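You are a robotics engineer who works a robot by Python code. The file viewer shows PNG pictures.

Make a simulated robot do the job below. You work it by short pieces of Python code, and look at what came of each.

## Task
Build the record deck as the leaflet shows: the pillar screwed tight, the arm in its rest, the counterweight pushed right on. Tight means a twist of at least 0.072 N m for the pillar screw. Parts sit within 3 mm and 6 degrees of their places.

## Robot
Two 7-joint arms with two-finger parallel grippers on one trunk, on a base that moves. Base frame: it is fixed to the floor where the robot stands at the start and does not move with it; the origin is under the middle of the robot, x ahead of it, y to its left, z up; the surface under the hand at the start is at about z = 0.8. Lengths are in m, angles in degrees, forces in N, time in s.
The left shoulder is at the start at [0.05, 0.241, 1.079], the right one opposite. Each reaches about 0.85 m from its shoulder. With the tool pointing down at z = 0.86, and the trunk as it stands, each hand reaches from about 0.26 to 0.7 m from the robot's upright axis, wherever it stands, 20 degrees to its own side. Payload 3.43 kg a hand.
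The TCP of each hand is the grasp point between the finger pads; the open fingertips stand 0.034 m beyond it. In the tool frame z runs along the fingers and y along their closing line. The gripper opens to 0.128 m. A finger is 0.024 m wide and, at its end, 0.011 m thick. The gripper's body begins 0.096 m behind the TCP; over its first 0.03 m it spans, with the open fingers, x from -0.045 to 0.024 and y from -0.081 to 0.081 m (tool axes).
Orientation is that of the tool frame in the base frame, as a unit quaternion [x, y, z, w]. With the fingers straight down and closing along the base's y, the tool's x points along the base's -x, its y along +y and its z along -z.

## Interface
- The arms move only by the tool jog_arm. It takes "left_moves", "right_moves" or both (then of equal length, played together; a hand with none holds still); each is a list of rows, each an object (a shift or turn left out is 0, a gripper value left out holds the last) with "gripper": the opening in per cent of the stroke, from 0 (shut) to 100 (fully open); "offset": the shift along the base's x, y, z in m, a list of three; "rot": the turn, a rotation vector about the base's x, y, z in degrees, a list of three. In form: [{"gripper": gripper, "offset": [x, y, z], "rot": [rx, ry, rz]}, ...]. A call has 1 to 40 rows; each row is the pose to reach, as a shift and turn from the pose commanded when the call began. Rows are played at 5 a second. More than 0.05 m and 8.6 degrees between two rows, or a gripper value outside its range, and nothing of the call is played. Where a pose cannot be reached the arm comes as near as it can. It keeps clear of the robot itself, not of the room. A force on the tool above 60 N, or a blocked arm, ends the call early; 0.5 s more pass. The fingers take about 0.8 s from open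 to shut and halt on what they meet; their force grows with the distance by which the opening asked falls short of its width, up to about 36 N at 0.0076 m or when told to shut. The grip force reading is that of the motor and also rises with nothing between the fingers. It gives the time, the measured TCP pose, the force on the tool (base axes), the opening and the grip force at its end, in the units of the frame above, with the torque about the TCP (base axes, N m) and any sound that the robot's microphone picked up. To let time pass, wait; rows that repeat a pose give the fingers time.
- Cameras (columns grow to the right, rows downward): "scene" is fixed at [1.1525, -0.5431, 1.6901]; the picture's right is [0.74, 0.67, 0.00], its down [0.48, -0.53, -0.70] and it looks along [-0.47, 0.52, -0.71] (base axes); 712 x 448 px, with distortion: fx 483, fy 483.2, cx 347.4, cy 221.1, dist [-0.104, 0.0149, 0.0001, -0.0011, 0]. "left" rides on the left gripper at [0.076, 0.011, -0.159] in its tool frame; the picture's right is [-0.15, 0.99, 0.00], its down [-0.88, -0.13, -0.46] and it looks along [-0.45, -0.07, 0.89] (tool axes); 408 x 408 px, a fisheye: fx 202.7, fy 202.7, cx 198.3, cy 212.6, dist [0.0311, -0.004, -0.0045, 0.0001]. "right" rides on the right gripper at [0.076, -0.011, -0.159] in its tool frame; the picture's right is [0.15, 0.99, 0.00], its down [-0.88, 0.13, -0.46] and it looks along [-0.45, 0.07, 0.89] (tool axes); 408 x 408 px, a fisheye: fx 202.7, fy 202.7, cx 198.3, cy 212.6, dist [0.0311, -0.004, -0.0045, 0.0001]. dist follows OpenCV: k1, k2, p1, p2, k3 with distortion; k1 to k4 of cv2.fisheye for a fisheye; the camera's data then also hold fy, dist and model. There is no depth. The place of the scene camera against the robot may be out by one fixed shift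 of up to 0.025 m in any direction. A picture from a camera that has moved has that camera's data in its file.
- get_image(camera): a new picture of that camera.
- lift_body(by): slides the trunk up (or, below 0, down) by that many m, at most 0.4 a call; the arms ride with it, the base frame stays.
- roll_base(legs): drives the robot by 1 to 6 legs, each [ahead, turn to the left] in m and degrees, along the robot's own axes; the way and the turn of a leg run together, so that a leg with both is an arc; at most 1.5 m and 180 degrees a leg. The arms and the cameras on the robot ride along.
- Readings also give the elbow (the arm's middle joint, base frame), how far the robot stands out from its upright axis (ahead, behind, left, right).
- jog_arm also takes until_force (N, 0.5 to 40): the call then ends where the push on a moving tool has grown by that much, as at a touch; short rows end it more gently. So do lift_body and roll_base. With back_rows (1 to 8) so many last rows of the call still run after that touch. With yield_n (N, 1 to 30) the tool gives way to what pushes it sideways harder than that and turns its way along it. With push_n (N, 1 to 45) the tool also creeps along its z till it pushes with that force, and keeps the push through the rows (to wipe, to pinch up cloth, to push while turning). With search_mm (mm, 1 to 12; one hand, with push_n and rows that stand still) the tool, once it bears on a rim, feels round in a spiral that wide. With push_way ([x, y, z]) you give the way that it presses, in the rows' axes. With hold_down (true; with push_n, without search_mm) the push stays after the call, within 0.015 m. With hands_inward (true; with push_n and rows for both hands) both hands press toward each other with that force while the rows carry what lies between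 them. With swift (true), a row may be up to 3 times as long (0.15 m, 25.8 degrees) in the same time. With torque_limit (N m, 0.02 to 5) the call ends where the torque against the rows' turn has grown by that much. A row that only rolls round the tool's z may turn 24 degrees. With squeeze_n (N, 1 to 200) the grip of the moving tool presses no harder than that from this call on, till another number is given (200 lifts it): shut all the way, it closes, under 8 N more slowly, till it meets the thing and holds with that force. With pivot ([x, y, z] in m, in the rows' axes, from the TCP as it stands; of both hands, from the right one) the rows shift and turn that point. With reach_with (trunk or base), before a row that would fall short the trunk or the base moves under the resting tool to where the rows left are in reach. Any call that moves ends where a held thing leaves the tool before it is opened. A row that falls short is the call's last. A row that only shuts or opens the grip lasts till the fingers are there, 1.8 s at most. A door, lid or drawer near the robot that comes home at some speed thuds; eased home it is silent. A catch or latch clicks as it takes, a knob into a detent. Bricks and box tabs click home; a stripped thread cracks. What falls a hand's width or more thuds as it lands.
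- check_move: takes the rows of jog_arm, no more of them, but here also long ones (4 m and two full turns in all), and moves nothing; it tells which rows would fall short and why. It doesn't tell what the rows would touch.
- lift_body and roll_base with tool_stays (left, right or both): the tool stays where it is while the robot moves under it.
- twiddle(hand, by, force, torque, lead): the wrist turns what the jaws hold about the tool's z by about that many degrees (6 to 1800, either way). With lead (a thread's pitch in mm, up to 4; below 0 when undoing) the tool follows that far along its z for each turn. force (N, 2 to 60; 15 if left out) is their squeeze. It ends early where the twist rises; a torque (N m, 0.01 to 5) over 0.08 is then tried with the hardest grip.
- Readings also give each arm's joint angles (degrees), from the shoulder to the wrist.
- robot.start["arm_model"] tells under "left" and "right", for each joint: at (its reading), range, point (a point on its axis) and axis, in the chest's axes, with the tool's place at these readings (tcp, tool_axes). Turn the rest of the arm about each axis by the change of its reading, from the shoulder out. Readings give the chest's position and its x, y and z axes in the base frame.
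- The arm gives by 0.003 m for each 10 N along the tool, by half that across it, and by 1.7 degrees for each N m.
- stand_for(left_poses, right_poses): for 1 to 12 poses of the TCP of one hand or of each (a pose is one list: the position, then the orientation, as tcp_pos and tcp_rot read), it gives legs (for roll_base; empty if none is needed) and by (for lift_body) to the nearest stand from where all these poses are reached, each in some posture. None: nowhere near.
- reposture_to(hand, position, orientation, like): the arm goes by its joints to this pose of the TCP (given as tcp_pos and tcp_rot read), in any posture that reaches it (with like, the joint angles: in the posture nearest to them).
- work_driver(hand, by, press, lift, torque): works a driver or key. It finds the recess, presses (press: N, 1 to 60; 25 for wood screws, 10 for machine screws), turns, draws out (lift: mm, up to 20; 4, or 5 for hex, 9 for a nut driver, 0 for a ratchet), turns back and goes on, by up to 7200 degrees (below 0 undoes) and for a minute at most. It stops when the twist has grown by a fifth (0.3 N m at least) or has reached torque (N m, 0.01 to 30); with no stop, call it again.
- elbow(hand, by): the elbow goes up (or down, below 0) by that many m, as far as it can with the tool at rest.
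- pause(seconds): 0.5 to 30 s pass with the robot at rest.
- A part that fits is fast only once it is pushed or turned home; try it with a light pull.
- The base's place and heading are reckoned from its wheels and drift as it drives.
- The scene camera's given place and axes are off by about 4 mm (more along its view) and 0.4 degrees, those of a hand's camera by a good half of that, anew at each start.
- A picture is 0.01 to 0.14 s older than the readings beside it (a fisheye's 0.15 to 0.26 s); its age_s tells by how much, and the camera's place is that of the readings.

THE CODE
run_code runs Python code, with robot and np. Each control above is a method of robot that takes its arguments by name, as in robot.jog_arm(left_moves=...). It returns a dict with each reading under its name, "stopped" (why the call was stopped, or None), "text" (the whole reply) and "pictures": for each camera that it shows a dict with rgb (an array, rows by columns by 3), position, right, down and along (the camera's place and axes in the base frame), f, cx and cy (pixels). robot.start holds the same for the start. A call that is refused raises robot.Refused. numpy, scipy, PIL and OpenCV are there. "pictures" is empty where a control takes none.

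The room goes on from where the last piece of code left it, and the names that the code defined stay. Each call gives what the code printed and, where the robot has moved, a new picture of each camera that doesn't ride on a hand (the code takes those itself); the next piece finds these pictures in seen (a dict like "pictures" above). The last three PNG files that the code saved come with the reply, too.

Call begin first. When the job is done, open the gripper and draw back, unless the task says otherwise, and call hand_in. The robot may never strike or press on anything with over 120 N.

Request:
begin()

```text
The code runs in /workdir/runs/start0.
time_s: 0.0
left_tcp_pos: [0.2724, 0.1358, 1.162]
left_tcp_rot: [0.0, 1.0, 0.0, 0.0]
left_force: [-1.0, -0.3, 0.5]
left_torque: [-0.01, 0.03, -0.02]
left_grip_width: 0.1277
left_gripper_force: 0.1
left_joint angles: [130.9, 34.7, -72.2, 105.1, -42.0, 115.2, -92.6]
left_elbow: [0.2491, 0.4019, 1.2571]
right_tcp_pos: [0.3419, -0.1526, 1.0771]
right_tcp_rot: [0.0, 1.0, 0.001, 0.0]
right_force: [-0.1, 0.4, -0.3]
right_torque: [0.02, -0.02, -0.01]
right_grip_width: 0.1279
right_gripper_force: 0.1
right_joint angles: [110.5, 37.5, -67.6, 109.9, -60.2, 115.2, -97.5]
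right_elbow: [0.2887, -0.4154, 1.1809]
trunk travel left (down, up): [-0.25, 0.151]
robot x, y, heading: [0.0003, 0.0015, -0.2]
stands out: [0.385, 0.28, 0.468, 0.483]
chest position: [0.0011, -0.0007, 1.0786]
chest axes: [[1.0, 0.0, 0.0], [0.0, 1.0, 0.0], [0.0, 0.0, 1.0]]
at 0 s; pictures: scene
```

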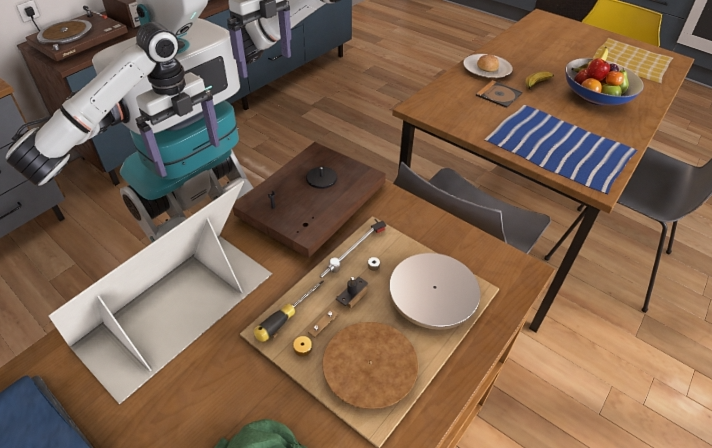

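```python
from PIL import Image
import cv2, json
print(robot.start.keys())
print(robot.start['text'])
for c in ['left','right','scene']:
    r = robot.get_image(camera=c)
    p = r['pictures'][c]
    print(c, {k:v for k,v in p.items() if k!='rgb'})
    im = Image.fromarray(p['rgb'])
    if c=='scene':
        im = im.crop((200,120,520,448)).resize((1280,1312),Image.LANCZOS)
    else:
        im = im.resize((1020,1020),Image.LANCZOS)
    im.save(c+'.png')
print(robot.start['arm_model'])
```

```text
dict_keys(['stopped', 'text', 'time_s', 'left_tcp_pos', 'left_tcp_rot', 'left_force', 'left_torque', 'left_grip_width', 'left_gripper_force', 'left_joint angles', 'left_elbow', 'right_tcp_pos', 'right_tcp_rot', 'right_force', 'right_torque', 'right_grip_width', 'right_gripper_force', 'right_joint angles', 'right_elbow', 'trunk travel left (down, up)', 'robot x, y, heading', 'stands out', 'chest position', 'chest axes', 'pictures', 'arm_model'])
time_s: 0.0
left_tcp_pos: [0.2724, 0.1358, 1.162]
left_tcp_rot: [0.0, 1.0, 0.0, 0.0]
left_force: [-1.0, -0.3, 0.5]
left_torque: [-0.01, 0.03, -0.02]
left_grip_width: 0.1277
left_gripper_force: 0.1
left_joint angles: [130.9, 34.7, -72.2, 105.1, -42.0, 115.2, -92.6]
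left_elbow: [0.2491, 0.4019, 1.2571]
right_tcp_pos: [0.3419, -0.1526, 1.0771]
right_tcp_rot: [0.0, 1.0, 0.001, 0.0]
right_force: [-0.1, 0.4, -0.3]
right_torque: [0.02, -0.02, -0.01]
right_grip_width: 0.1279
right_gripper_force: 0.1
right_joint angles: [110.5, 37.5, -67.6, 109.9, -60.2, 115.2, -97.5]
right_elbow: [0.2887, -0.4154, 1.1809]
trunk travel left (down, up): [-0.25, 0.151]
robot x, y, heading: [0.0003, 0.0015, -0.2]
stands out: [0.385, 0.28, 0.468, 0.483]
chest position: [0.0011, -0.0007, 1.0786]
chest axes: [[1.0, 0.0, 0.0], [0.0, 1.0, 0.0], [0.0, 0.0, 1.0]]
left {'position': array([0.1956, 0.1489, 1.3225]), 'right': array([0.1465, 0.9893, 0.    ]), 'down': array([ 0.8808, -0.1304,  0.4553]), 'along': array([ 0.4504, -0.0666, -0.8904]), 'f': 202.7, 'cx': 198.3, 'cy': 212.6, 'fy': 202.7, 'dist': array([ 0.0311, -0.004 , -0.0045,  0.0001]), 'model': 'fisheye', 'age_s': 0.192}
right {'position': array([ 0.2636, -0.1636,  1.2359]), 'right': array([-1.454e-01,  9.894e-01, -3.000e-04]), 'down': array([0.8791, 0.1293, 0.4588]), 'along': array([ 0.454 ,  0.0664, -0.8886]), 'f': 202.7, 'cx': 198.3, 'cy': 212.6, 'fy': 202.7, 'dist': array([ 0.0311, -0.004 , -0.0045,  0.0001]), 'model': 'fisheye', 'age_s': 0.188}
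scene {'position': array([ 1.1525, -0.5431,  1.6901]), 'right': array([0.7419, 0.6705, 0.    ]), 'down': array([ 0.4762, -0.5269, -0.704 ]), 'along': array([-0.4721,  0.5223, -0.7102]), 'f': 483.0, 'cx': 347.4, 'cy': 221.1, 'fy': 483.2, 'dist': array([-1.04e-01,  1.49e-02,  1.00e-04, -1.10e-03,  0.00e+00]), 'model': 'radial', 'age_s': 0.018}
{'left': {'at': [130.93, 34.71, -72.24, 105.06, -42.0, 115.16, -92.59], 'range': [[-66.0, 170.0], [-23.0, 147.0], [-147.0, 147.0], [2.0, 144.0], [-164.0, 164.0], [-115.0, 115.0], [-172.0, 172.0]], 'point': [[0.05, 0.1768, 0.0], [0.05, 0.2412, 0.0], [0.1078, 0.2941, 0.0501], [0.2467, 0.402, 0.1787], [0.2638, 0.3222, 0.233], [0.2722, 0.1378, 0.3198], [0.2722, 0.1377, 0.2648]], 'axis': [[0.0, -1.0, 0.0], [-0.6552, 0.0, 0.7555], [-0.621, -0.5694, -0.5386], [0.7552, -0.2508, -0.6057], [-0.0412, 0.9039, -0.4257], [0.999, 0.0454, -0.0002], [0.0002, 0.0006, 1.0]], 'slides': [False, False, False, False, False, False, False], 'tcp': [0.2721, 0.1376, 0.0838], 'tool_axes': [[-1.0, -0.0002, 0.0002], [-0.0002, 1.0, -0.0006], [-0.0002, -0.0006, -1.0]]}, 'right': {'at': [110.47, 37.55, -67.58, 109.92, -60.2, 115.16, -97.5], 'range': [[-66.0, 170.0], [-23.0, 147.0], [-147.0, 147.0], [2.0, 144.0], [-164.0, 164.0], [-115.0, 115.0], [-172.0, 172.0]], 'point': [[0.05, -0.1767, 0.0], [0.05, -0.2411, 0.0], [0.1191, -0.2978, 0.0258], [0.2881, -0.4154, 0.097], [0.3161, -0.3358, 0.147], [0.3401, -0.1529, 0.234], [0.3401, -0.1528, 0.179]], 'axis': [[0.0, -1.0, 0.0], [0.3497, 0.0, -0.9369], [0.7428, -0.6094, 0.2772], [-0.541, -0.3024, 0.7847], [0.1177, 0.8967, 0.4267], [-0.9915, 0.1302, -0.0001], [0.0003, 0.0016, -1.0]], 'slides': [False, False, False, False, False, False, False], 'tcp': [0.3402, -0.1525, -0.002], 'tool_axes': [[-1.0, -0.0003, -0.0003], [-0.0003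, 1.0, 0.0016], [0.0003, 0.0016, -1.0]]}}
at 0 s; pictures: left.png, right.png, scene.png
```

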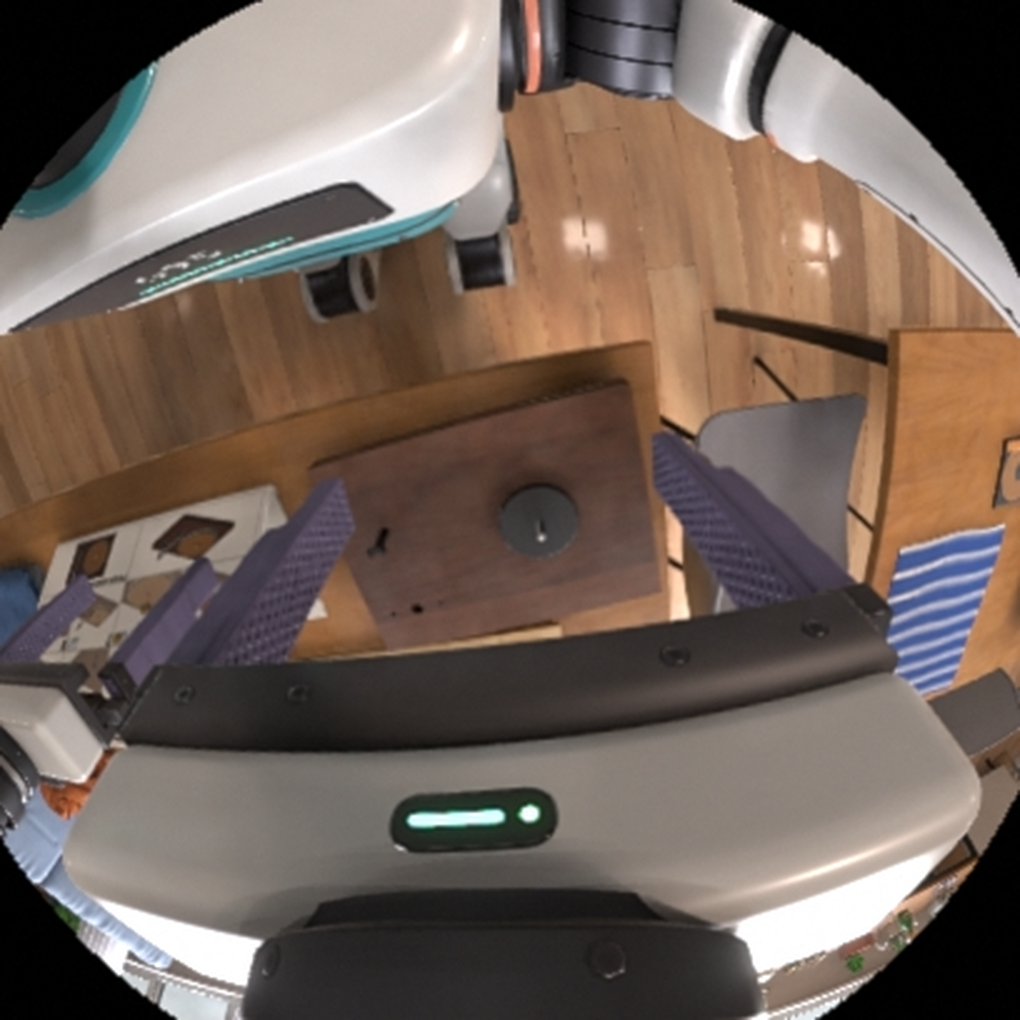

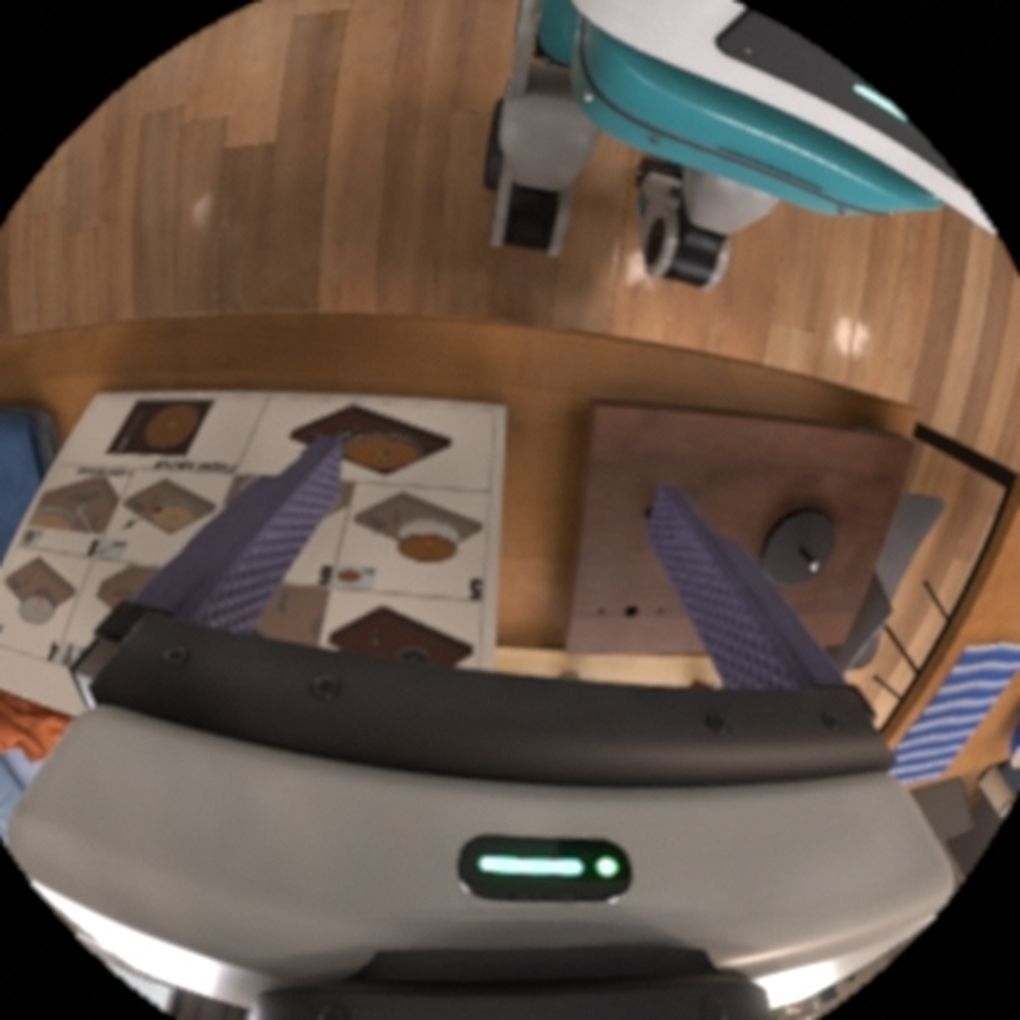

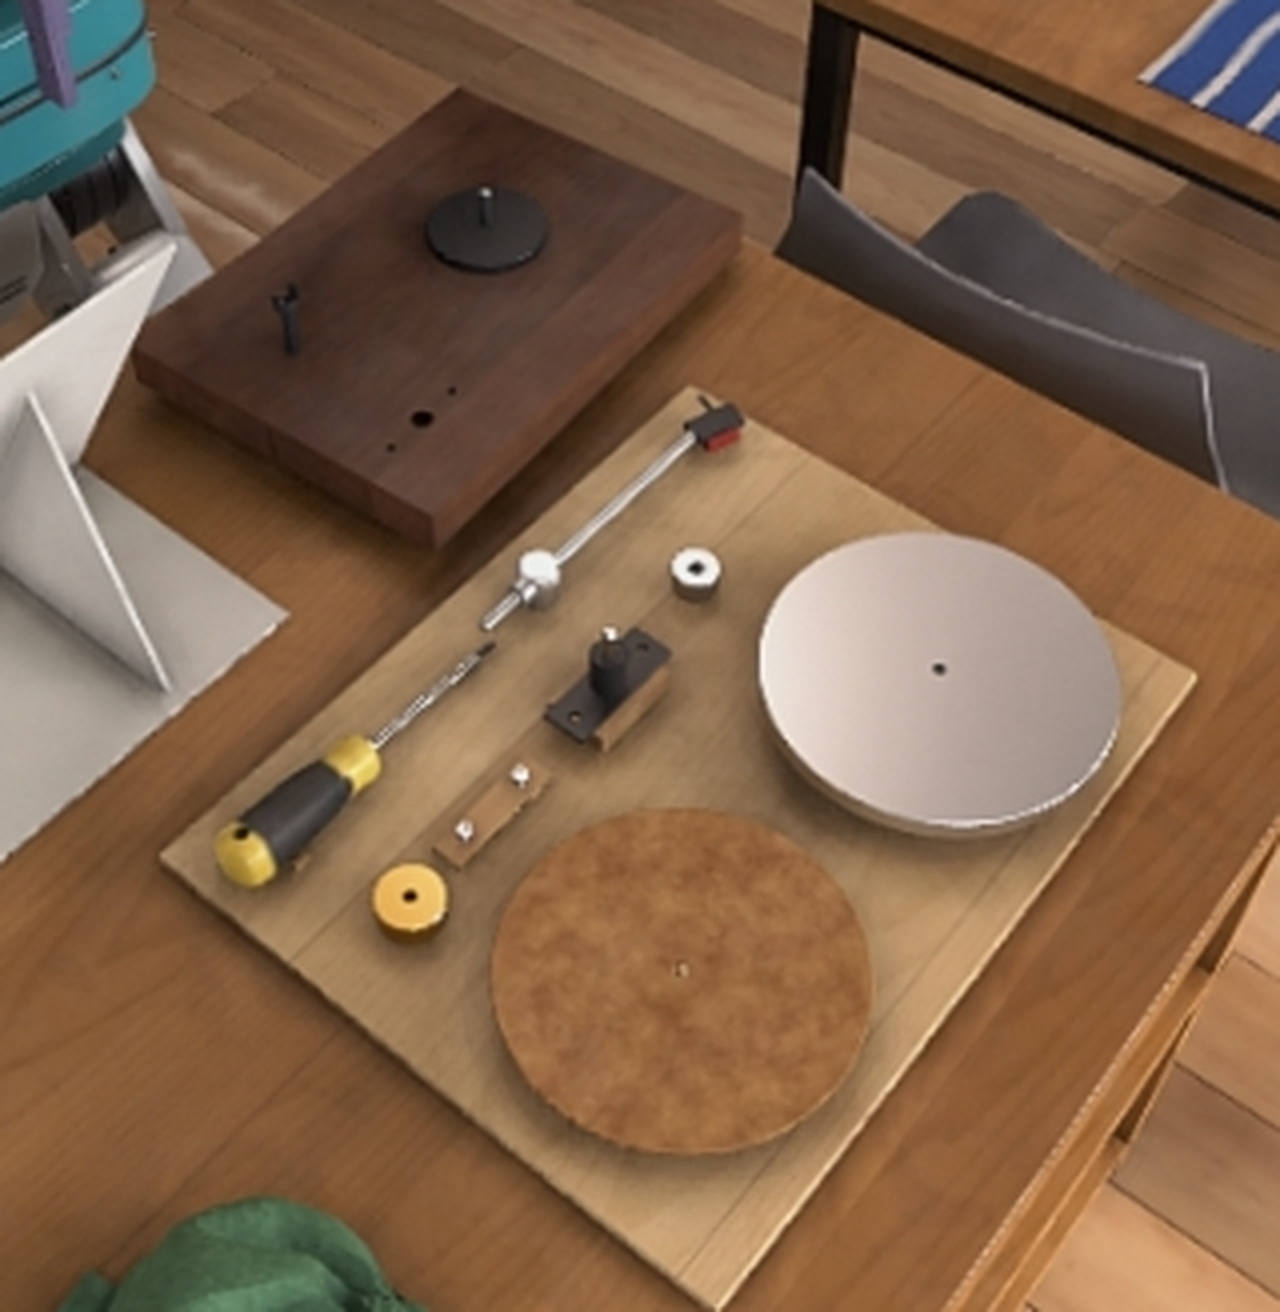

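```python
from scipy.spatial.transform import Rotation as Rot
from PIL import ImageDraw
import time, pickle
np.set_printoptions(precision=4, suppress=True)
def cam_R(p): return np.stack([p['right'],p['down'],p['along']],1)
def proj(p,P):
    P=np.asarray(P,float); sh=P.shape[:-1]
    Q=(P.reshape(-1,3)-p['position'])@cam_R(p)
    d=p['dist']
    if p['model']=='fisheye':
        r=np.hypot(Q[:,0],Q[:,1]); th=np.arctan2(r,Q[:,2])
        td=th*(1+d[0]*th**2+d[1]*th**4+d[2]*th**6+d[3]*th**8)
        s=td/np.maximum(r,1e-12); x=Q[:,0]*s; y=Q[:,1]*s
    else:
        a=Q[:,0]/Q[:,2]; b=Q[:,1]/Q[:,2]; r2=a*a+b*b
        k=1+d[0]*r2+d[1]*r2**2+d[4]*r2**3
        x=a*k+2*d[2]*a*b+d[3]*(r2+2*a*a); y=b*k+d[2]*(r2+2*b*b)+2*d[3]*a*b
    return np.stack([p['f']*x+p['cx'],p['fy']*y+p['cy']],1).reshape(sh+(2,))
def ray(p,uv):
    x=(uv[0]-p['cx'])/p['f']; y=(uv[1]-p['cy'])/p['fy']; d=p['dist']
    if p['model']=='fisheye':
        td=np.hypot(x,y); th=td
        for i in range(20): th=td/(1+d[0]*th**2+d[1]*th**4+d[2]*th**6+d[3]*th**8)
        v=np.array([np.sin(th)*x/max(td,1e-12),np.sin(th)*y/max(td,1e-12),np.cos(th)])
    else:
        a,b=x,y
        for i in range(30):
            r2=a*a+b*b; k=1+d[0]*r2+d[1]*r2**2+d[4]*r2**3
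            a=(x-2*d[2]*a*b-d[3]*(r2+2*a*a))/k; b=(y-d[2]*(r2+2*b*b)-2*d[3]*a*b)/k
        v=np.array([a,b,1.]); v/=np.linalg.norm(v)
    return cam_R(p)@v
def onz(p,uv,z):
    v=ray(p,uv); return p['position']+v*(z-p['position'][2])/v[2]
def tri(obs):
    A=np.zeros((3,3)); b=np.zeros(3)
    for p,uv in obs:
        v=ray(p,uv); M=np.eye(3)-np.outer(v,v); A+=M; b+=M@p['position']
    X=np.linalg.solve(A,b)
    return X,[np.round(proj(p,X)-np.array(uv),1) for p,uv in obs]
def persp(p,target,fov=40,N=900,up=(0,0,1)):
    # virtual pinhole view toward target
    a=np.asarray(target,float)-p['position']; a/=np.linalg.norm(a)
    r=np.cross(a,np.array(up,float)); r/=np.linalg.norm(r); d=np.cross(a,r)
    f=N/2/np.tan(np.radians(fov/2))
    u,v=np.meshgrid(np.arange(N)-(N-1)/2,np.arange(N)-(N-1)/2)
    P=p['position']+a+u[...,None]/f*r+v[...,None]/f*d
    m=proj(p,P).astype(np.float32)
    im=cv2.remap(p['rgb'],m[...,0],m[...,1],cv2.INTER_CUBIC)
    q=dict(rgb=im,position=p['position'],right=r,down=d,along=a,f=f,fy=f,cx=(N-1)/2,cy=(N-1)/2,dist=np.zeros(5),model='radial')
    return q
def ortho(p,c,z,half=0.1,N=1000,grid=0.02):
    # top view: up = +x, left = +y
    s=(np.arange(N)-(N-1)/2)*2*half/N
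    U,V=np.meshgrid(s,s)
    P=np.stack([c[0]-V,c[1]-U,np.full_like(U,z)],-1)
    m=proj(p,P).astype(np.float32)
    im=Image.fromarray(cv2.remap(p['rgb'],m[...,0],m[...,1],cv2.INTER_CUBIC))
    if grid:
        d=ImageDraw.Draw(im)
        for k in range(int(np.ceil((c[0]-half)/grid)),int(np.floor((c[0]+half)/grid))+1):
            v=(c[0]-k*grid)*N/(2*half)+(N-1)/2
            d.line([(0,v),(12,v)],fill=(0,255,255)); d.text((14,v-5),'%.3f'%(k*grid),fill=(0,255,255))
            for j in range(int(np.ceil((c[1]-half)/grid)),int(np.floor((c[1]+half)/grid))+1):
                u=(c[1]-j*grid)*N/(2*half)+(N-1)/2
                d.line([(u-3,v),(u+3,v)],fill=(0,255,255)); d.line([(u,v-3),(u,v+3)],fill=(0,255,255))
        for j in range(int(np.ceil((c[1]-half)/grid)),int(np.floor((c[1]+half)/grid))+1):
            u=(c[1]-j*grid)*N/(2*half)+(N-1)/2
            d.line([(u,0),(u,12)],fill=(0,255,255)); d.text((u-14,14),'%.3f'%(j*grid),fill=(0,255,255))
    return im
def save(im,name):
    if isinstance(im,dict): im=im['rgb']
    if isinstance(im,np.ndarray): im=Image.fromarray(im)
    im.save(name+'.png')
def big(p,k=2.5,rot=False):
    im=Image.fromarray(p['rgb']); im=im.resize((int(im.width*k),int(im.height*k)),Image.BICUBIC)
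    return im.rotate(180) if rot else im
ST=dict(robot.start)
PICS={}
def snap(c,name=None,n=1):
    ps=[]
    for i in range(n):
        r=robot.get_image(camera=c); ps.append(r['pictures'][c])
    p=dict(ps[-1])
    if n>1: p['rgb']=np.mean([q['rgb'].astype(float) for q in ps],0).round().astype(np.uint8)
    if c!='scene':
        p['tcp']=np.array(ST[c+'_tcp_pos']); p['rot']=np.array(ST[c+'_tcp_rot'])
    if name: PICS[name]=p
    return p
S0=snap('scene','S0'); L0=snap('left','L0'); R0=snap('right','R0')
r=robot.get_image(camera='left'); print(r.keys()); print(r['text'])
for n,uv,z in [('stand base',(120,402),.8),('stand base',(271,274),.8),('tray',(241,334),.81),('tray',(373,217),.81),('tray',(498,289),.81),('tray',(379,446),.81),
  ('platter',(434.5,287),.84),('mat',(370,362),.84),('puck',(302,344),.83),('weight',(373.5,262),.83),('pillar',(352,291),.83),('screw',(330,313),.83),('screw',(316,327),.83),('hub',(334.5,262),.83),('head',(379,226),.83),('drv',(261,333),.82),('drvtip',(323,281),.82)]:
    print(n,onz(S0,uv,z))
print('hole',tri([(S0,(305.3,224.2)),(L0,(418/2.5-.3,609/2.5-.3)),(R0,(632/2.5-.3,610/2.5-.3))]))
print('spindle',tri([(S0,(321,167.5)),(L0,(540/2.5-.3,538/2.5-.3)),(R0,(814/2.5-.3,567/2.5-.3))]))
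```

```text
dict_keys(['stopped', 'text', 'taken', 'pictures'])
taken
stand base [ 0.565  -0.5522  0.8   ]
stand base [ 0.545  -0.1385  0.8   ]
tray [ 0.6255 -0.2933  0.81  ]
tray [0.6066 0.1597 0.81  ]
tray [0.968  0.1728 0.81  ]
tray [ 0.9881 -0.2769  0.81  ]
platter [0.8657 0.0593 0.84  ]
mat [ 0.8774 -0.1734  0.84  ]
puck [ 0.7466 -0.2303  0.83  ]
weight [0.715  0.0311 0.83  ]
pillar [ 0.7332 -0.0641  0.83  ]
screw [ 0.737  -0.1383  0.83  ]
screw [ 0.7394 -0.1828  0.83  ]
hub [ 0.648  -0.0294  0.83  ]
head [0.6505 0.1294 0.83  ]
drv [ 0.6604 -0.2662  0.82  ]
drvtip [ 0.6611 -0.0817  0.82  ]
hole (array([0.5235, 0.0054, 0.8462]), [array([ 1.7, -0.8]), array([-0.9,  0.4]), array([-0.5, -1.5])])
spindle (array([0.4316, 0.1552, 0.8848]), [array([ 1.2, -0.9]), array([-0.7,  0.9]), array([-0.5, -1.8])])
at 0 s; pictures: none, as the robot has not moved
```

```python
def ony(p,uv,y):
    v=ray(p,uv); return p['position']+v*(y-p['position'][1])/v[1]
print(tri([(L0,(275/2.5-.3,486/2.5-.3)),(R0,(506/2.5-.3,405/2.5-.3))]))
print(tri([(L0,(57/2.5-.3,546/2.5-.3)),(R0,(100/2.5-.3,392/2.5-.3))]))
for y in (-0.12,-0.13,-0.14): print(ony(S0,(243,181),y))
for y in (-0.54,-0.55,-0.56): print(ony(S0,(50,316),y))
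def cur(h): return np.array(ST[h+'_tcp_pos']), Rot.from_quat(ST[h+'_tcp_rot'])
CMD={h:cur(h) for h in ('left','right')}
def upd(r):
    for k,v in r.items():
        if k not in('pictures',): ST[k]=v
def brief(r,hs=('left','right')):
    s='t=%s stopped=%s'%(r.get('time_s'),r.get('stopped'))
    for h in hs:
        if h+'_tcp_pos' in r:
            s+='\n %s pos %s rot %s F %s T %s w %s gf %s\n   j %s'%(h,r[h+'_tcp_pos'],r[h+'_tcp_rot'],r[h+'_force'],r[h+'_torque'],r[h+'_grip_width'],r[h+'_gripper_force'],r[h+'_joint angles'])
    known=('time_s','left_','right_','trunk travel','robot x','stands out','chest ')
    for l in r['text'].split('\n'):
        if not l.startswith(known): s+='\n  | '+l
    print(s)
def mkrows(h,pos=None,R=None,grip=None,step=0.03,astep=6.5,n=None):
    p0,R0_=cur(h)
    pos=p0 if pos is None else np.array(pos,float)
    R=R0_ if R is None else R
    dp=pos-p0; rv=(R*R0_.inv()).as_rotvec(degrees=True)
    if n is None: n=int(max(1,np.ceil(np.linalg.norm(dp)/step),np.ceil(np.linalg.norm(rv)/astep)))
    rows=[]
    for i in range(1,n+1):
        d={'offset':(dp*i/n).tolist(),'rot':(rv*i/n).tolist()}
        if grip is not None: d['gripper']=grip
        rows.append(d)
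    return rows
def go(h,pos=None,R=None,grip=None,step=0.03,astep=6.5,n=None,quiet=False,**kw):
    rows=mkrows(h,pos,R,grip,step,astep,n)
    assert len(rows)<=40,len(rows)
    r=robot.jog_arm(**{h+'_moves':rows},**kw); upd(r)
    if not quiet or r['stopped']: brief(r,(h,))
    return r
def chk(h,pos=None,R=None,**k):
    r=robot.check_move(**{h+'_moves':mkrows(h,pos,R,**k)}); print(r['text']); return r
def rel(h,d=(0,0,0),rot=(0,0,0),grip=None,n=None,step=0.03,astep=6.5,hold=0,quiet=False,**kw):
    d=np.array(d,float); rot=np.array(rot,float)
    if n is None: n=int(max(1,np.ceil(np.linalg.norm(d)/step),np.ceil(np.linalg.norm(rot)/astep)))
    rows=[]
    for i in list(range(1,n+1))+[n]*hold:
        q={'offset':(d*i/n).tolist(),'rot':(rot*i/n).tolist()}
        if grip is not None: q['gripper']=grip
        rows.append(q)
    r=robot.jog_arm(**{h+'_moves':rows},**kw); upd(r)
    if not quiet or r['stopped']: brief(r,(h,))
    return r
DOWN=Rot.from_quat([0,1,0,0])
def ori(yaw=0,tilt=0,roll=0):
    # tilt>0: fingers point forward; yaw about base z afterwards
    return Rot.from_euler('z',yaw,degrees=True)*Rot.from_euler('y',-tilt,degrees=True)*DOWN*Rot.from_euler('z',roll,degrees=True)
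print(ori(0,40).as_matrix())
chk('right',[0.42,-0.33,1.05],ori(0,50))
```

```text
(array([ 0.3627, -0.1409,  0.7957]), [array([ 0., -0.]), array([-0.1,  0. ])])
(array([ 0.3828, -0.5651,  0.8019]), [array([ 0.1, -0.1]), array([-0.2,  0.1])])
[ 0.4756 -0.12    1.0348]
[ 0.4916 -0.13    1.0503]
[ 0.5076 -0.14    1.0658]
[ 1.3101 -0.54    1.8483]
[ 0.8017 -0.55    1.3379]
[ 0.2933 -0.56    0.8275]
[[-0.766   0.      0.6428]
 [ 0.      1.      0.    ]
 [-0.6428  0.     -0.766 ]]
every row is in reach
at 0 s; pictures: scene
```

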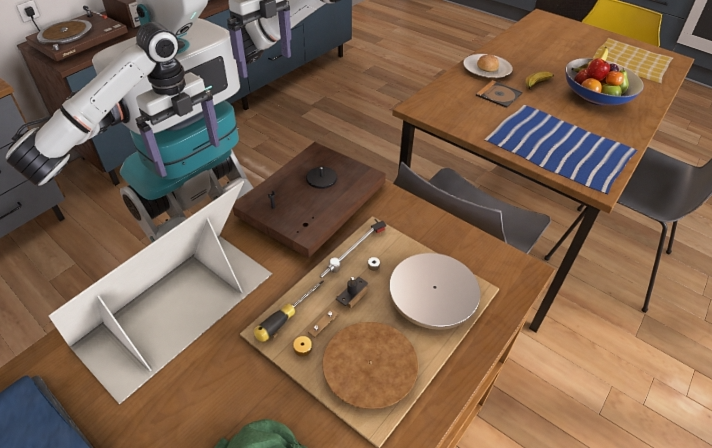

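```python
chk('right',[0.38,-0.33,1.07],ori(0,50))
chk('right',[0.38,-0.33,1.05],ori(0,60))
chk('right',[0.38,-0.35,1.07],ori(-10,55))
```

```text
right hand would fall short: row 8 (row 8: joint 4 at its end (1 is at the shoulder); short by 0.004 m and 1.0 degrees; the last pose is in reach with the trunk moved by -0.05 m; with reach_with the robot looks for a place from which the rows are in reach)
right hand would fall short: row 8, 9, 10 (row 8: joint 4 at its end (1 is at the shoulder); short by 0.018 m and 6.0 degrees; the last pose is in reach with the trunk moved by -0.1 m; with reach_with the robot looks for a place from which the rows are in reach)
right hand would fall short: row 8, 9 (row 8: joint 4 at its end (1 is at the shoulder); short by 0.011 m and 3.0 degrees; the last pose is in reach with the trunk moved by -0.05 m; with reach_with the robot looks for a place from which the rows are in reach)
at 0 s; pictures: scene
```

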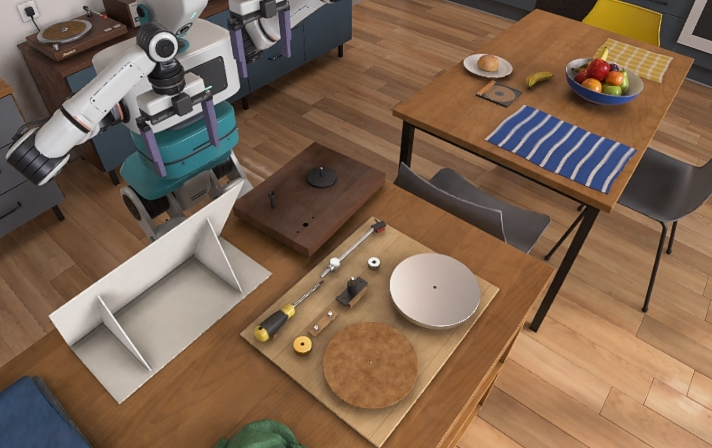

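```python
chk('right',[0.39,-0.33,1.08],ori(0,45))
go('right',[0.39,-0.33,1.08],ori(0,45))
p=snap('right','R1',n=3); save(big(p,rot=True),'a')
save(persp(p,[0.44,-0.35,0.93],fov=95,N=1200),'b')
```

```text
every row is in reach
t=1.9 stopped=None
 right pos [0.3874, -0.3307, 1.0819] rot [-0.003, 0.924, -0.002, 0.383] F [-0.5, -0.3, -0.1] T [0.01, -0.02, -0.01] w 0.1279 gf 0.1
   j [119.5, 87.2, -74.5, 138.0, -90.6, 90.5, -129.6]
  | right joints allow a turn about the tool's z of: [300.0, -40.0]
at 2 s; pictures: scene, a.png, b.png
```

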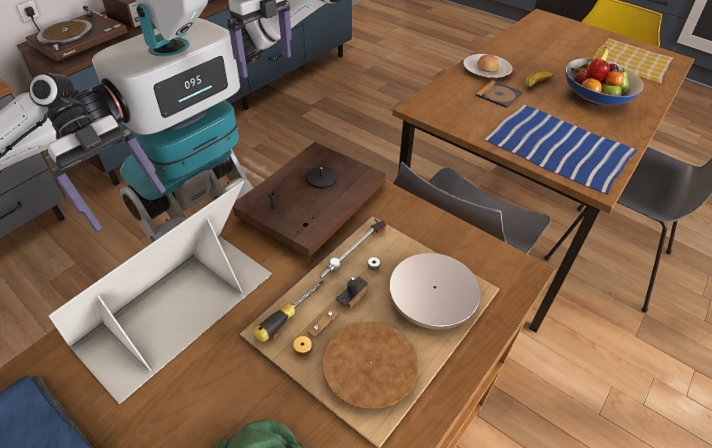

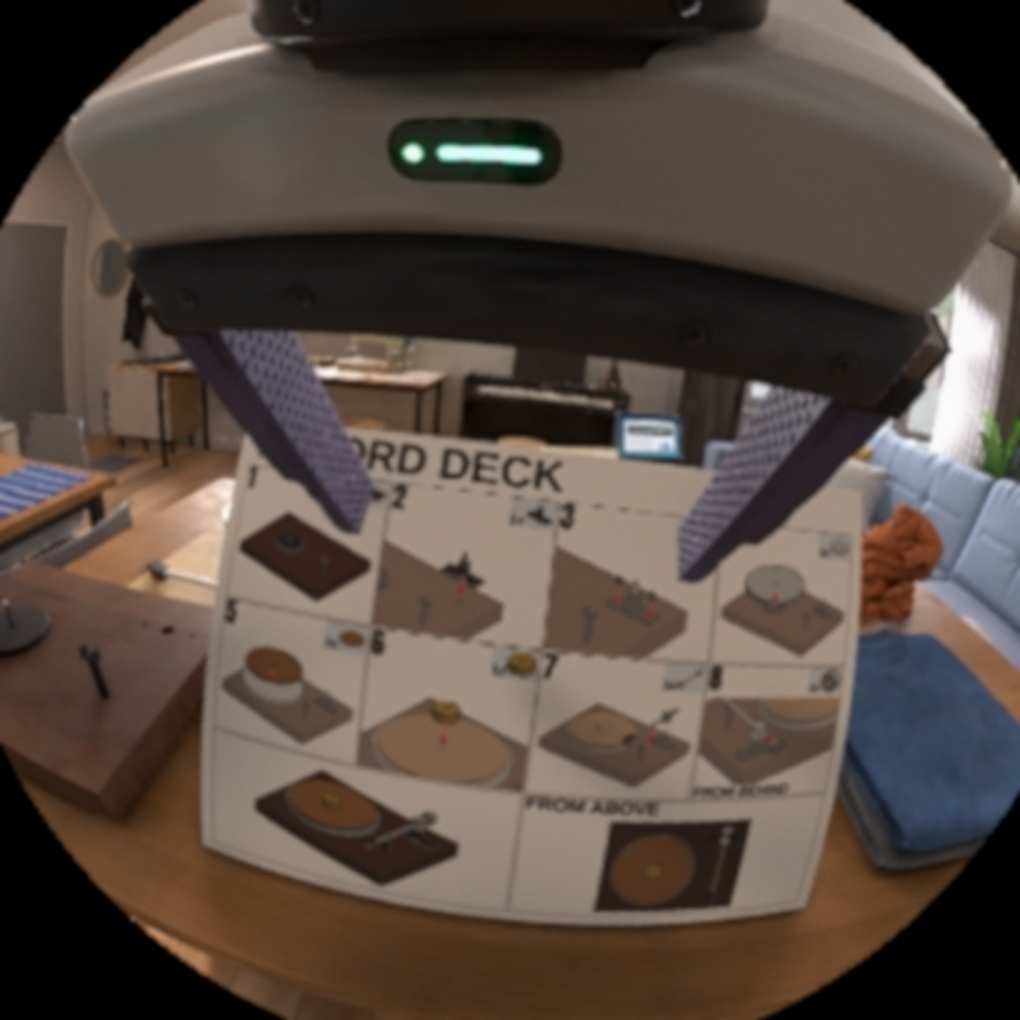

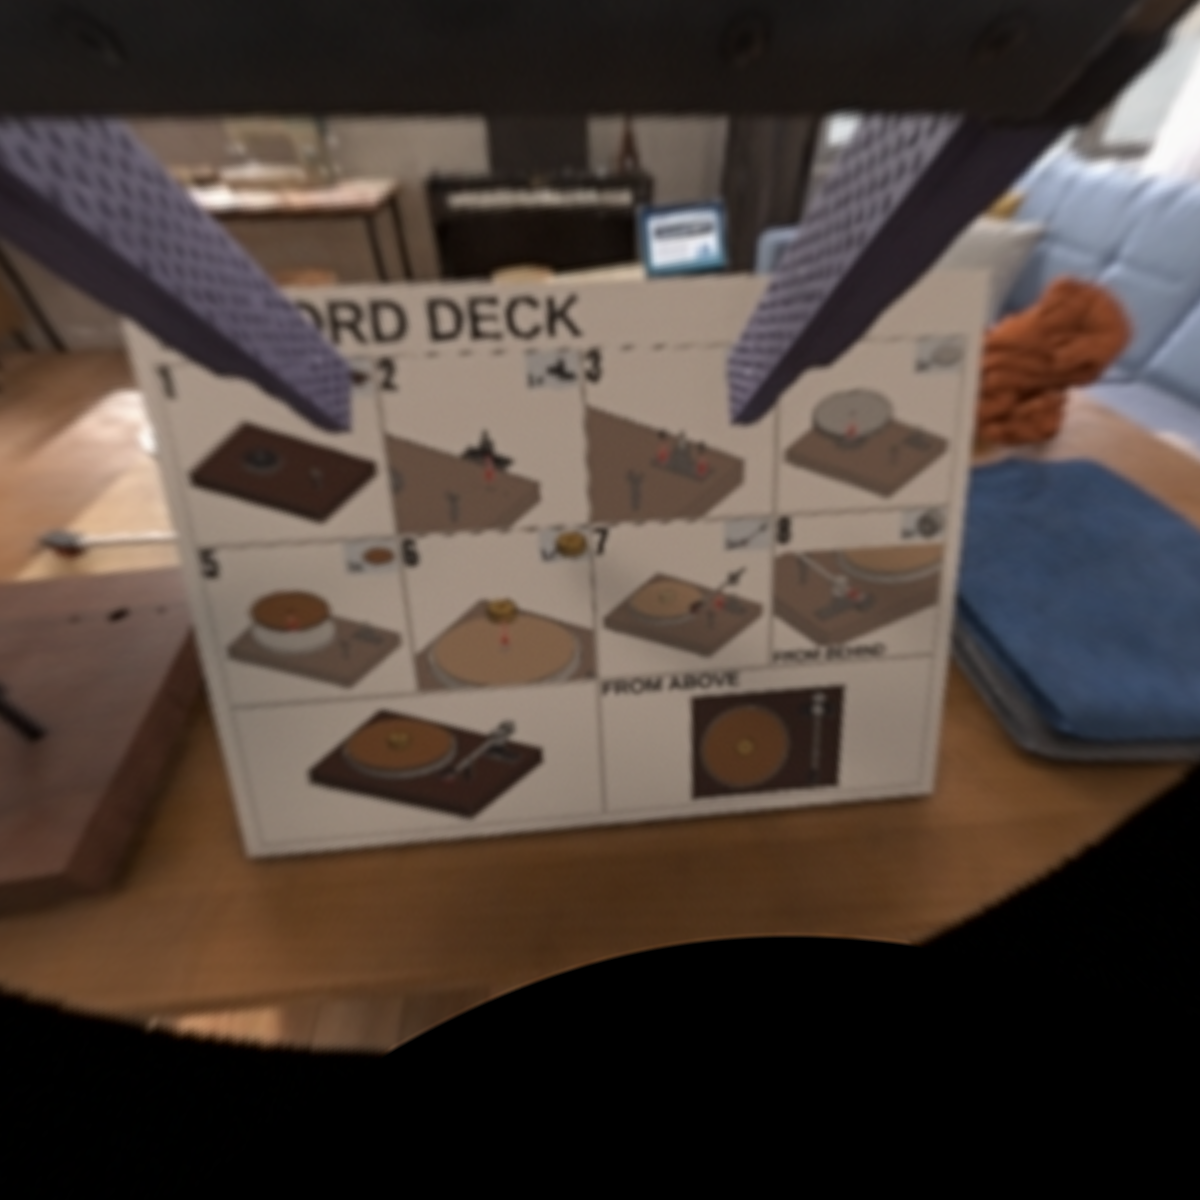

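```python
R1=PICS['R1']
q=persp(R1,[0.44,-0.35,0.93],fov=95,N=1200)
TR=tri([(q,(990,268)),(S0,(50,316))]); print(TR)
BL=tri([(q,(248,858)),(R0,(506/2.5-.3,405/2.5-.3)),(L0,(275/2.5-.3,486/2.5-.3))]); print(BL)
BR=tri([(q,(934,794)),(R0,(100/2.5-.3,392/2.5-.3)),(L0,(57/2.5-.3,546/2.5-.3))]); print(BR)
TR,BL,BR=TR[0],BL[0],BR[0]
eu=(BR-BL); W=np.linalg.norm(eu); eu/=W; ev=TR-BR; ev-=eu*(ev@eu); H=np.linalg.norm(ev); ev/=H
print(W,H,eu,ev,np.cross(eu,ev))
def leaf(p,u0=0,u1=None,v0=0,v1=None,N=1400):
    u1=W if u1 is None else u1; v1=H if v1 is None else v1
    s=(u1-u0)/N
    U,V=np.meshgrid(u0+np.arange(N)*s,v1-np.arange(int((v1-v0)/s))*s)
    P=BL+U[...,None]*eu+V[...,None]*ev
    m=proj(p,P).astype(np.float32)
    return cv2.remap(p['rgb'],m[...,0],m[...,1],cv2.INTER_LANCZOS4)
def sharp(im,s=4,a=1.5):
    b=cv2.GaussianBlur(im.astype(np.float32),(0,0),s)
    return np.clip(im+a*(im-b),0,255).astype(np.uint8)
save(sharp(leaf(R1),6,1.5),'a')
```

```text
(array([ 0.5333, -0.5545,  1.0676]), [array([ 2.5, -0.7]), array([ 0.7, -0. ])])
(array([ 0.3608, -0.1389,  0.8015]), [array([ 3.1, -1.2]), array([ 1. , -0.1]), array([-0.3, -0. ])])
(array([ 0.3825, -0.5637,  0.8031]), [array([0.2, 0.2]), array([-0.1,  0.1]), array([ 0.1, -0. ])])
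0.4253783403222193 0.30464198594548225 [ 0.051  -0.9987  0.0039] [0.4954 0.0287 0.8682] [-0.8672 -0.0423  0.4962]
at 2 s; pictures: a.png
```

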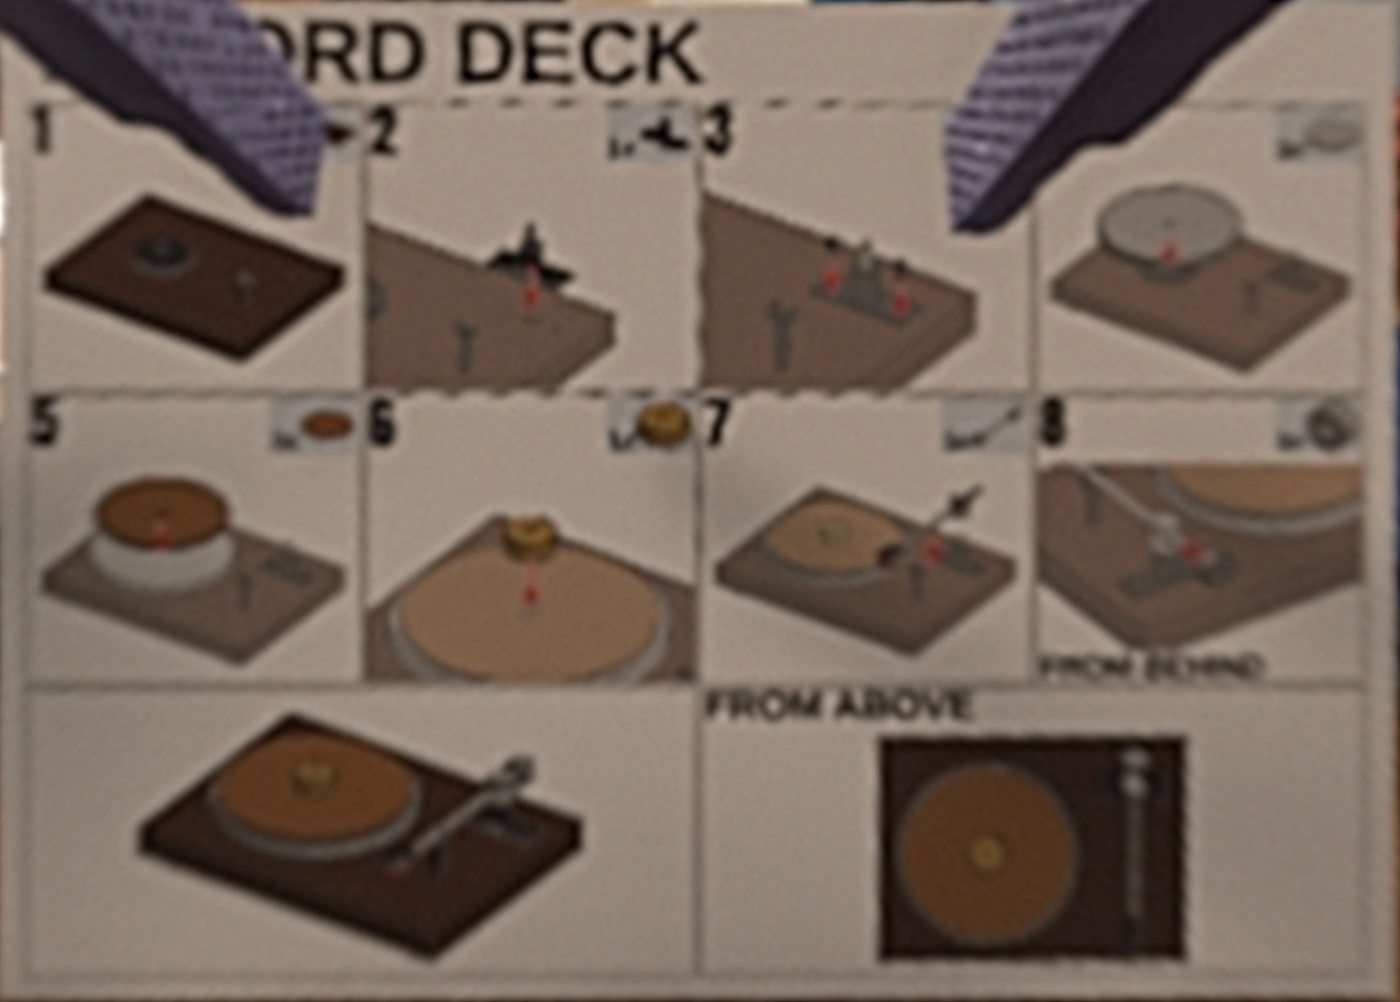

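```python
nL=np.cross(eu,ev)
def clear(pos,R):
    return min((np.array(pos)+R.apply([sx*0.012,sy*0.075,0.034])-BL)@nL for sx in(-1,1) for sy in (-1,1))
for pos,t in [([0.45,-0.43,1.08],50),([0.42,-0.46,1.02],45),([0.43,-0.30,1.07],50)]:
    print(clear(pos,ori(0,t))); chk('right',pos,ori(0,t))
go('right',[0.45,-0.43,1.08],ori(0,50))
p=snap('right','R2',n=4); save(sharp(leaf(p,0.1,W,0.08,H),6,1.5),'a')
go('right',[0.42,-0.46,1.02],ori(0,45))
p=snap('right','R3',n=4); save(sharp(leaf(p,0.2,W,0.0,0.2,N=1200),7,1.5),'b')
```

```text
0.03439590985192368
every row is in reach
0.031542979271431675
every row is in reach
0.04127351429074097
every row is in reach
t=3.2 stopped=None
 right pos [0.4493, -0.4294, 1.0764] rot [0.001, 0.906, 0.004, 0.423] F [-0.4, 0.0, 0.8] T [-0.01, -0.02, 0.01] w 0.1279 gf 0.0
   j [111.7, 95.8, -78.2, 123.1, -96.5, 74.8, -151.1]
  | right joints allow a turn about the tool's z of: [320.0, -20.0]
t=4.2 stopped=None
 right pos [0.422, -0.461, 1.0206] rot [0.001, 0.924, 0.0, 0.383] F [0.1, -0.8, 0.5] T [0.0, -0.01, -0.02] w 0.1279 gf 0.0
   j [107.7, 103.9, -80.8, 124.2, -94.6, 72.0, -158.3]
  | right joints allow a turn about the tool's z of: [330.0, -10.0]
at 4 s; pictures: scene, a.png, b.png
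```

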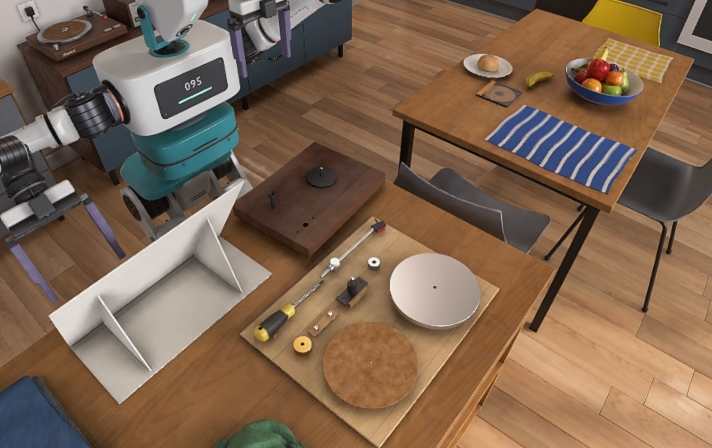

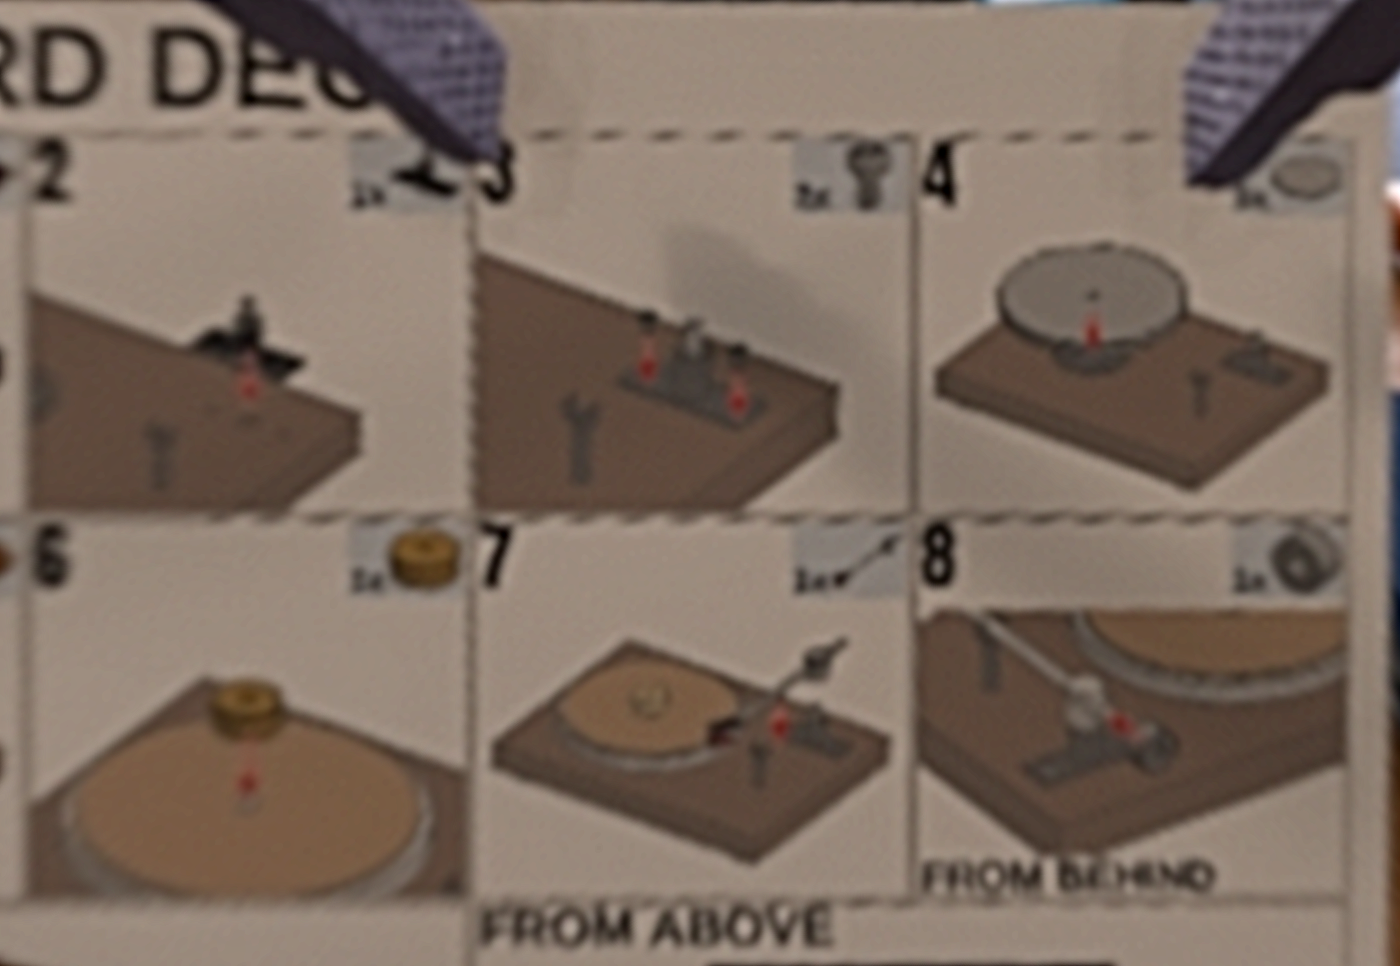

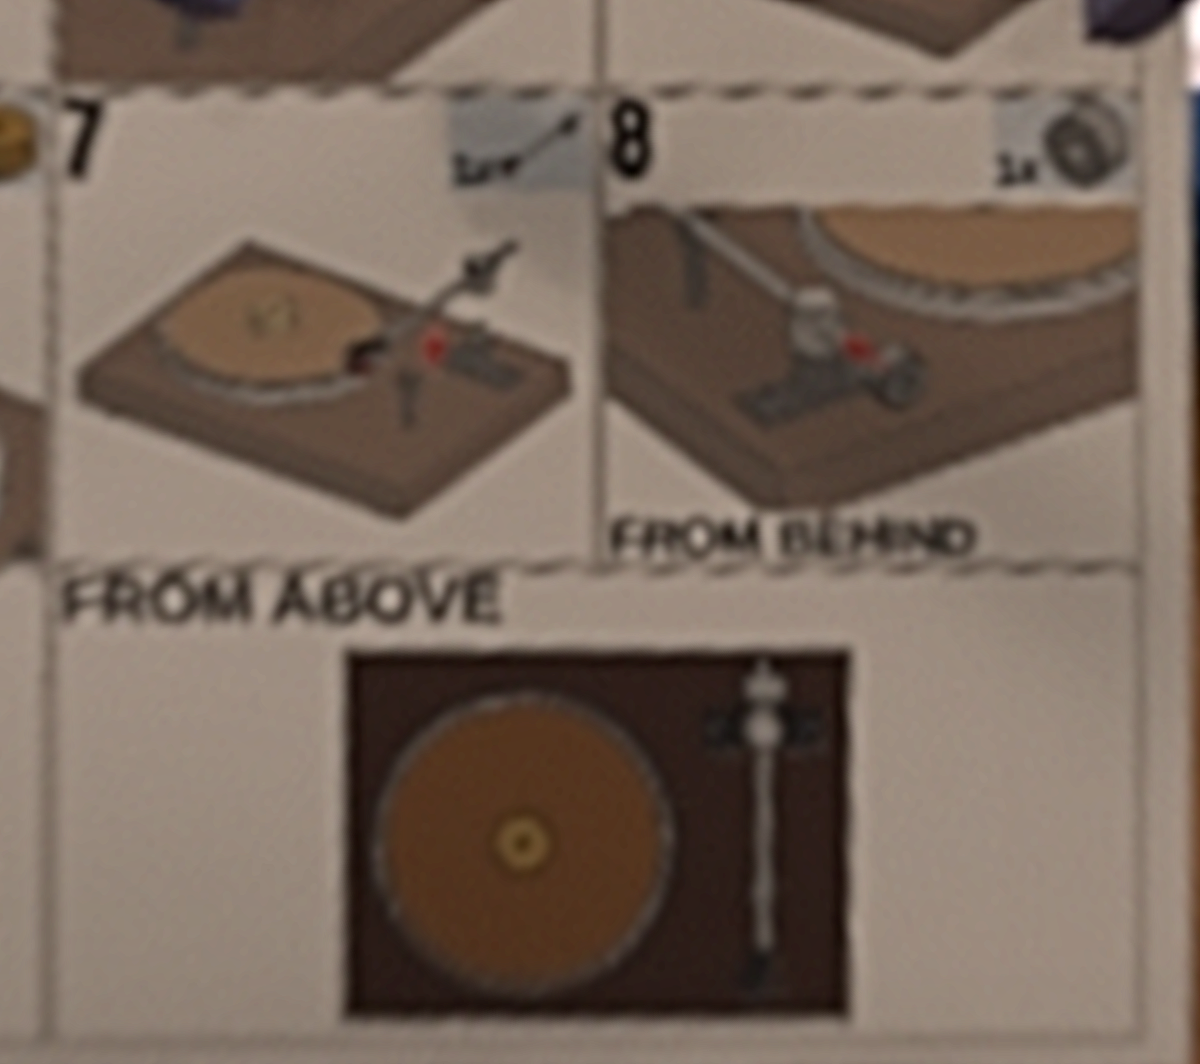

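```python
go('right',[0.36,-0.36,1.12],ori(0,30),quiet=True)
go('right',[0.34,-0.25,1.15],ori(0,0))
chk('left',[0.55,0.08,1.0],ori(0,10))
go('left',[0.55,0.08,1.0],ori(0,10))
p=snap('left','L1',n=3); save(big(p,rot=True),'a')
chk('left',[0.70,0.0,0.98],ori(-15,25))
go('left',[0.70,0.0,0.98],ori(-15,25))
p=snap('left','L2',n=3); save(big(p,rot=True),'b')
```

```text
t=7.5 stopped=None
 right pos [0.3399, -0.2513, 1.152] rot [0.001, 1.0, 0.002, 0.002] F [0.0, -0.5, 0.2] T [0.02, -0.01, 0.01] w 0.1279 gf 0.1
   j [142.2, 50.1, -97.1, 99.9, -49.3, 115.3, -122.6]
  | right joints allow a turn about the tool's z of: [310.0, -50.0]
every row is in reach
t=10.2 stopped=None
 left pos [0.5494, 0.0825, 0.9975] rot [0.001, 0.996, 0.001, 0.085] F [-0.8, 0.5, 0.5] T [0.02, -0.03, 0.0] w 0.1277 gf 0.0
   j [114.1, 18.2, -99.3, 75.1, -75.7, 89.2, -124.5]
  | left joints allow a turn about the tool's z of: [40.0, -310.0]
every row is in reach
t=11.8 stopped=None
 left pos [0.701, 0.0003, 0.9826] rot [0.126, 0.968, -0.03, 0.216] F [0.4, -0.3, 0.7] T [0.03, 0.03, -0.01] w 0.1277 gf 0.1
   j [103.5, -8.9, -97.3, 24.2, -83.8, 74.4, -161.1]
  | left joints allow a turn about the tool's z of: [10.0, -330.0]
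at 12 s; pictures: scene, a.png, b.png
```

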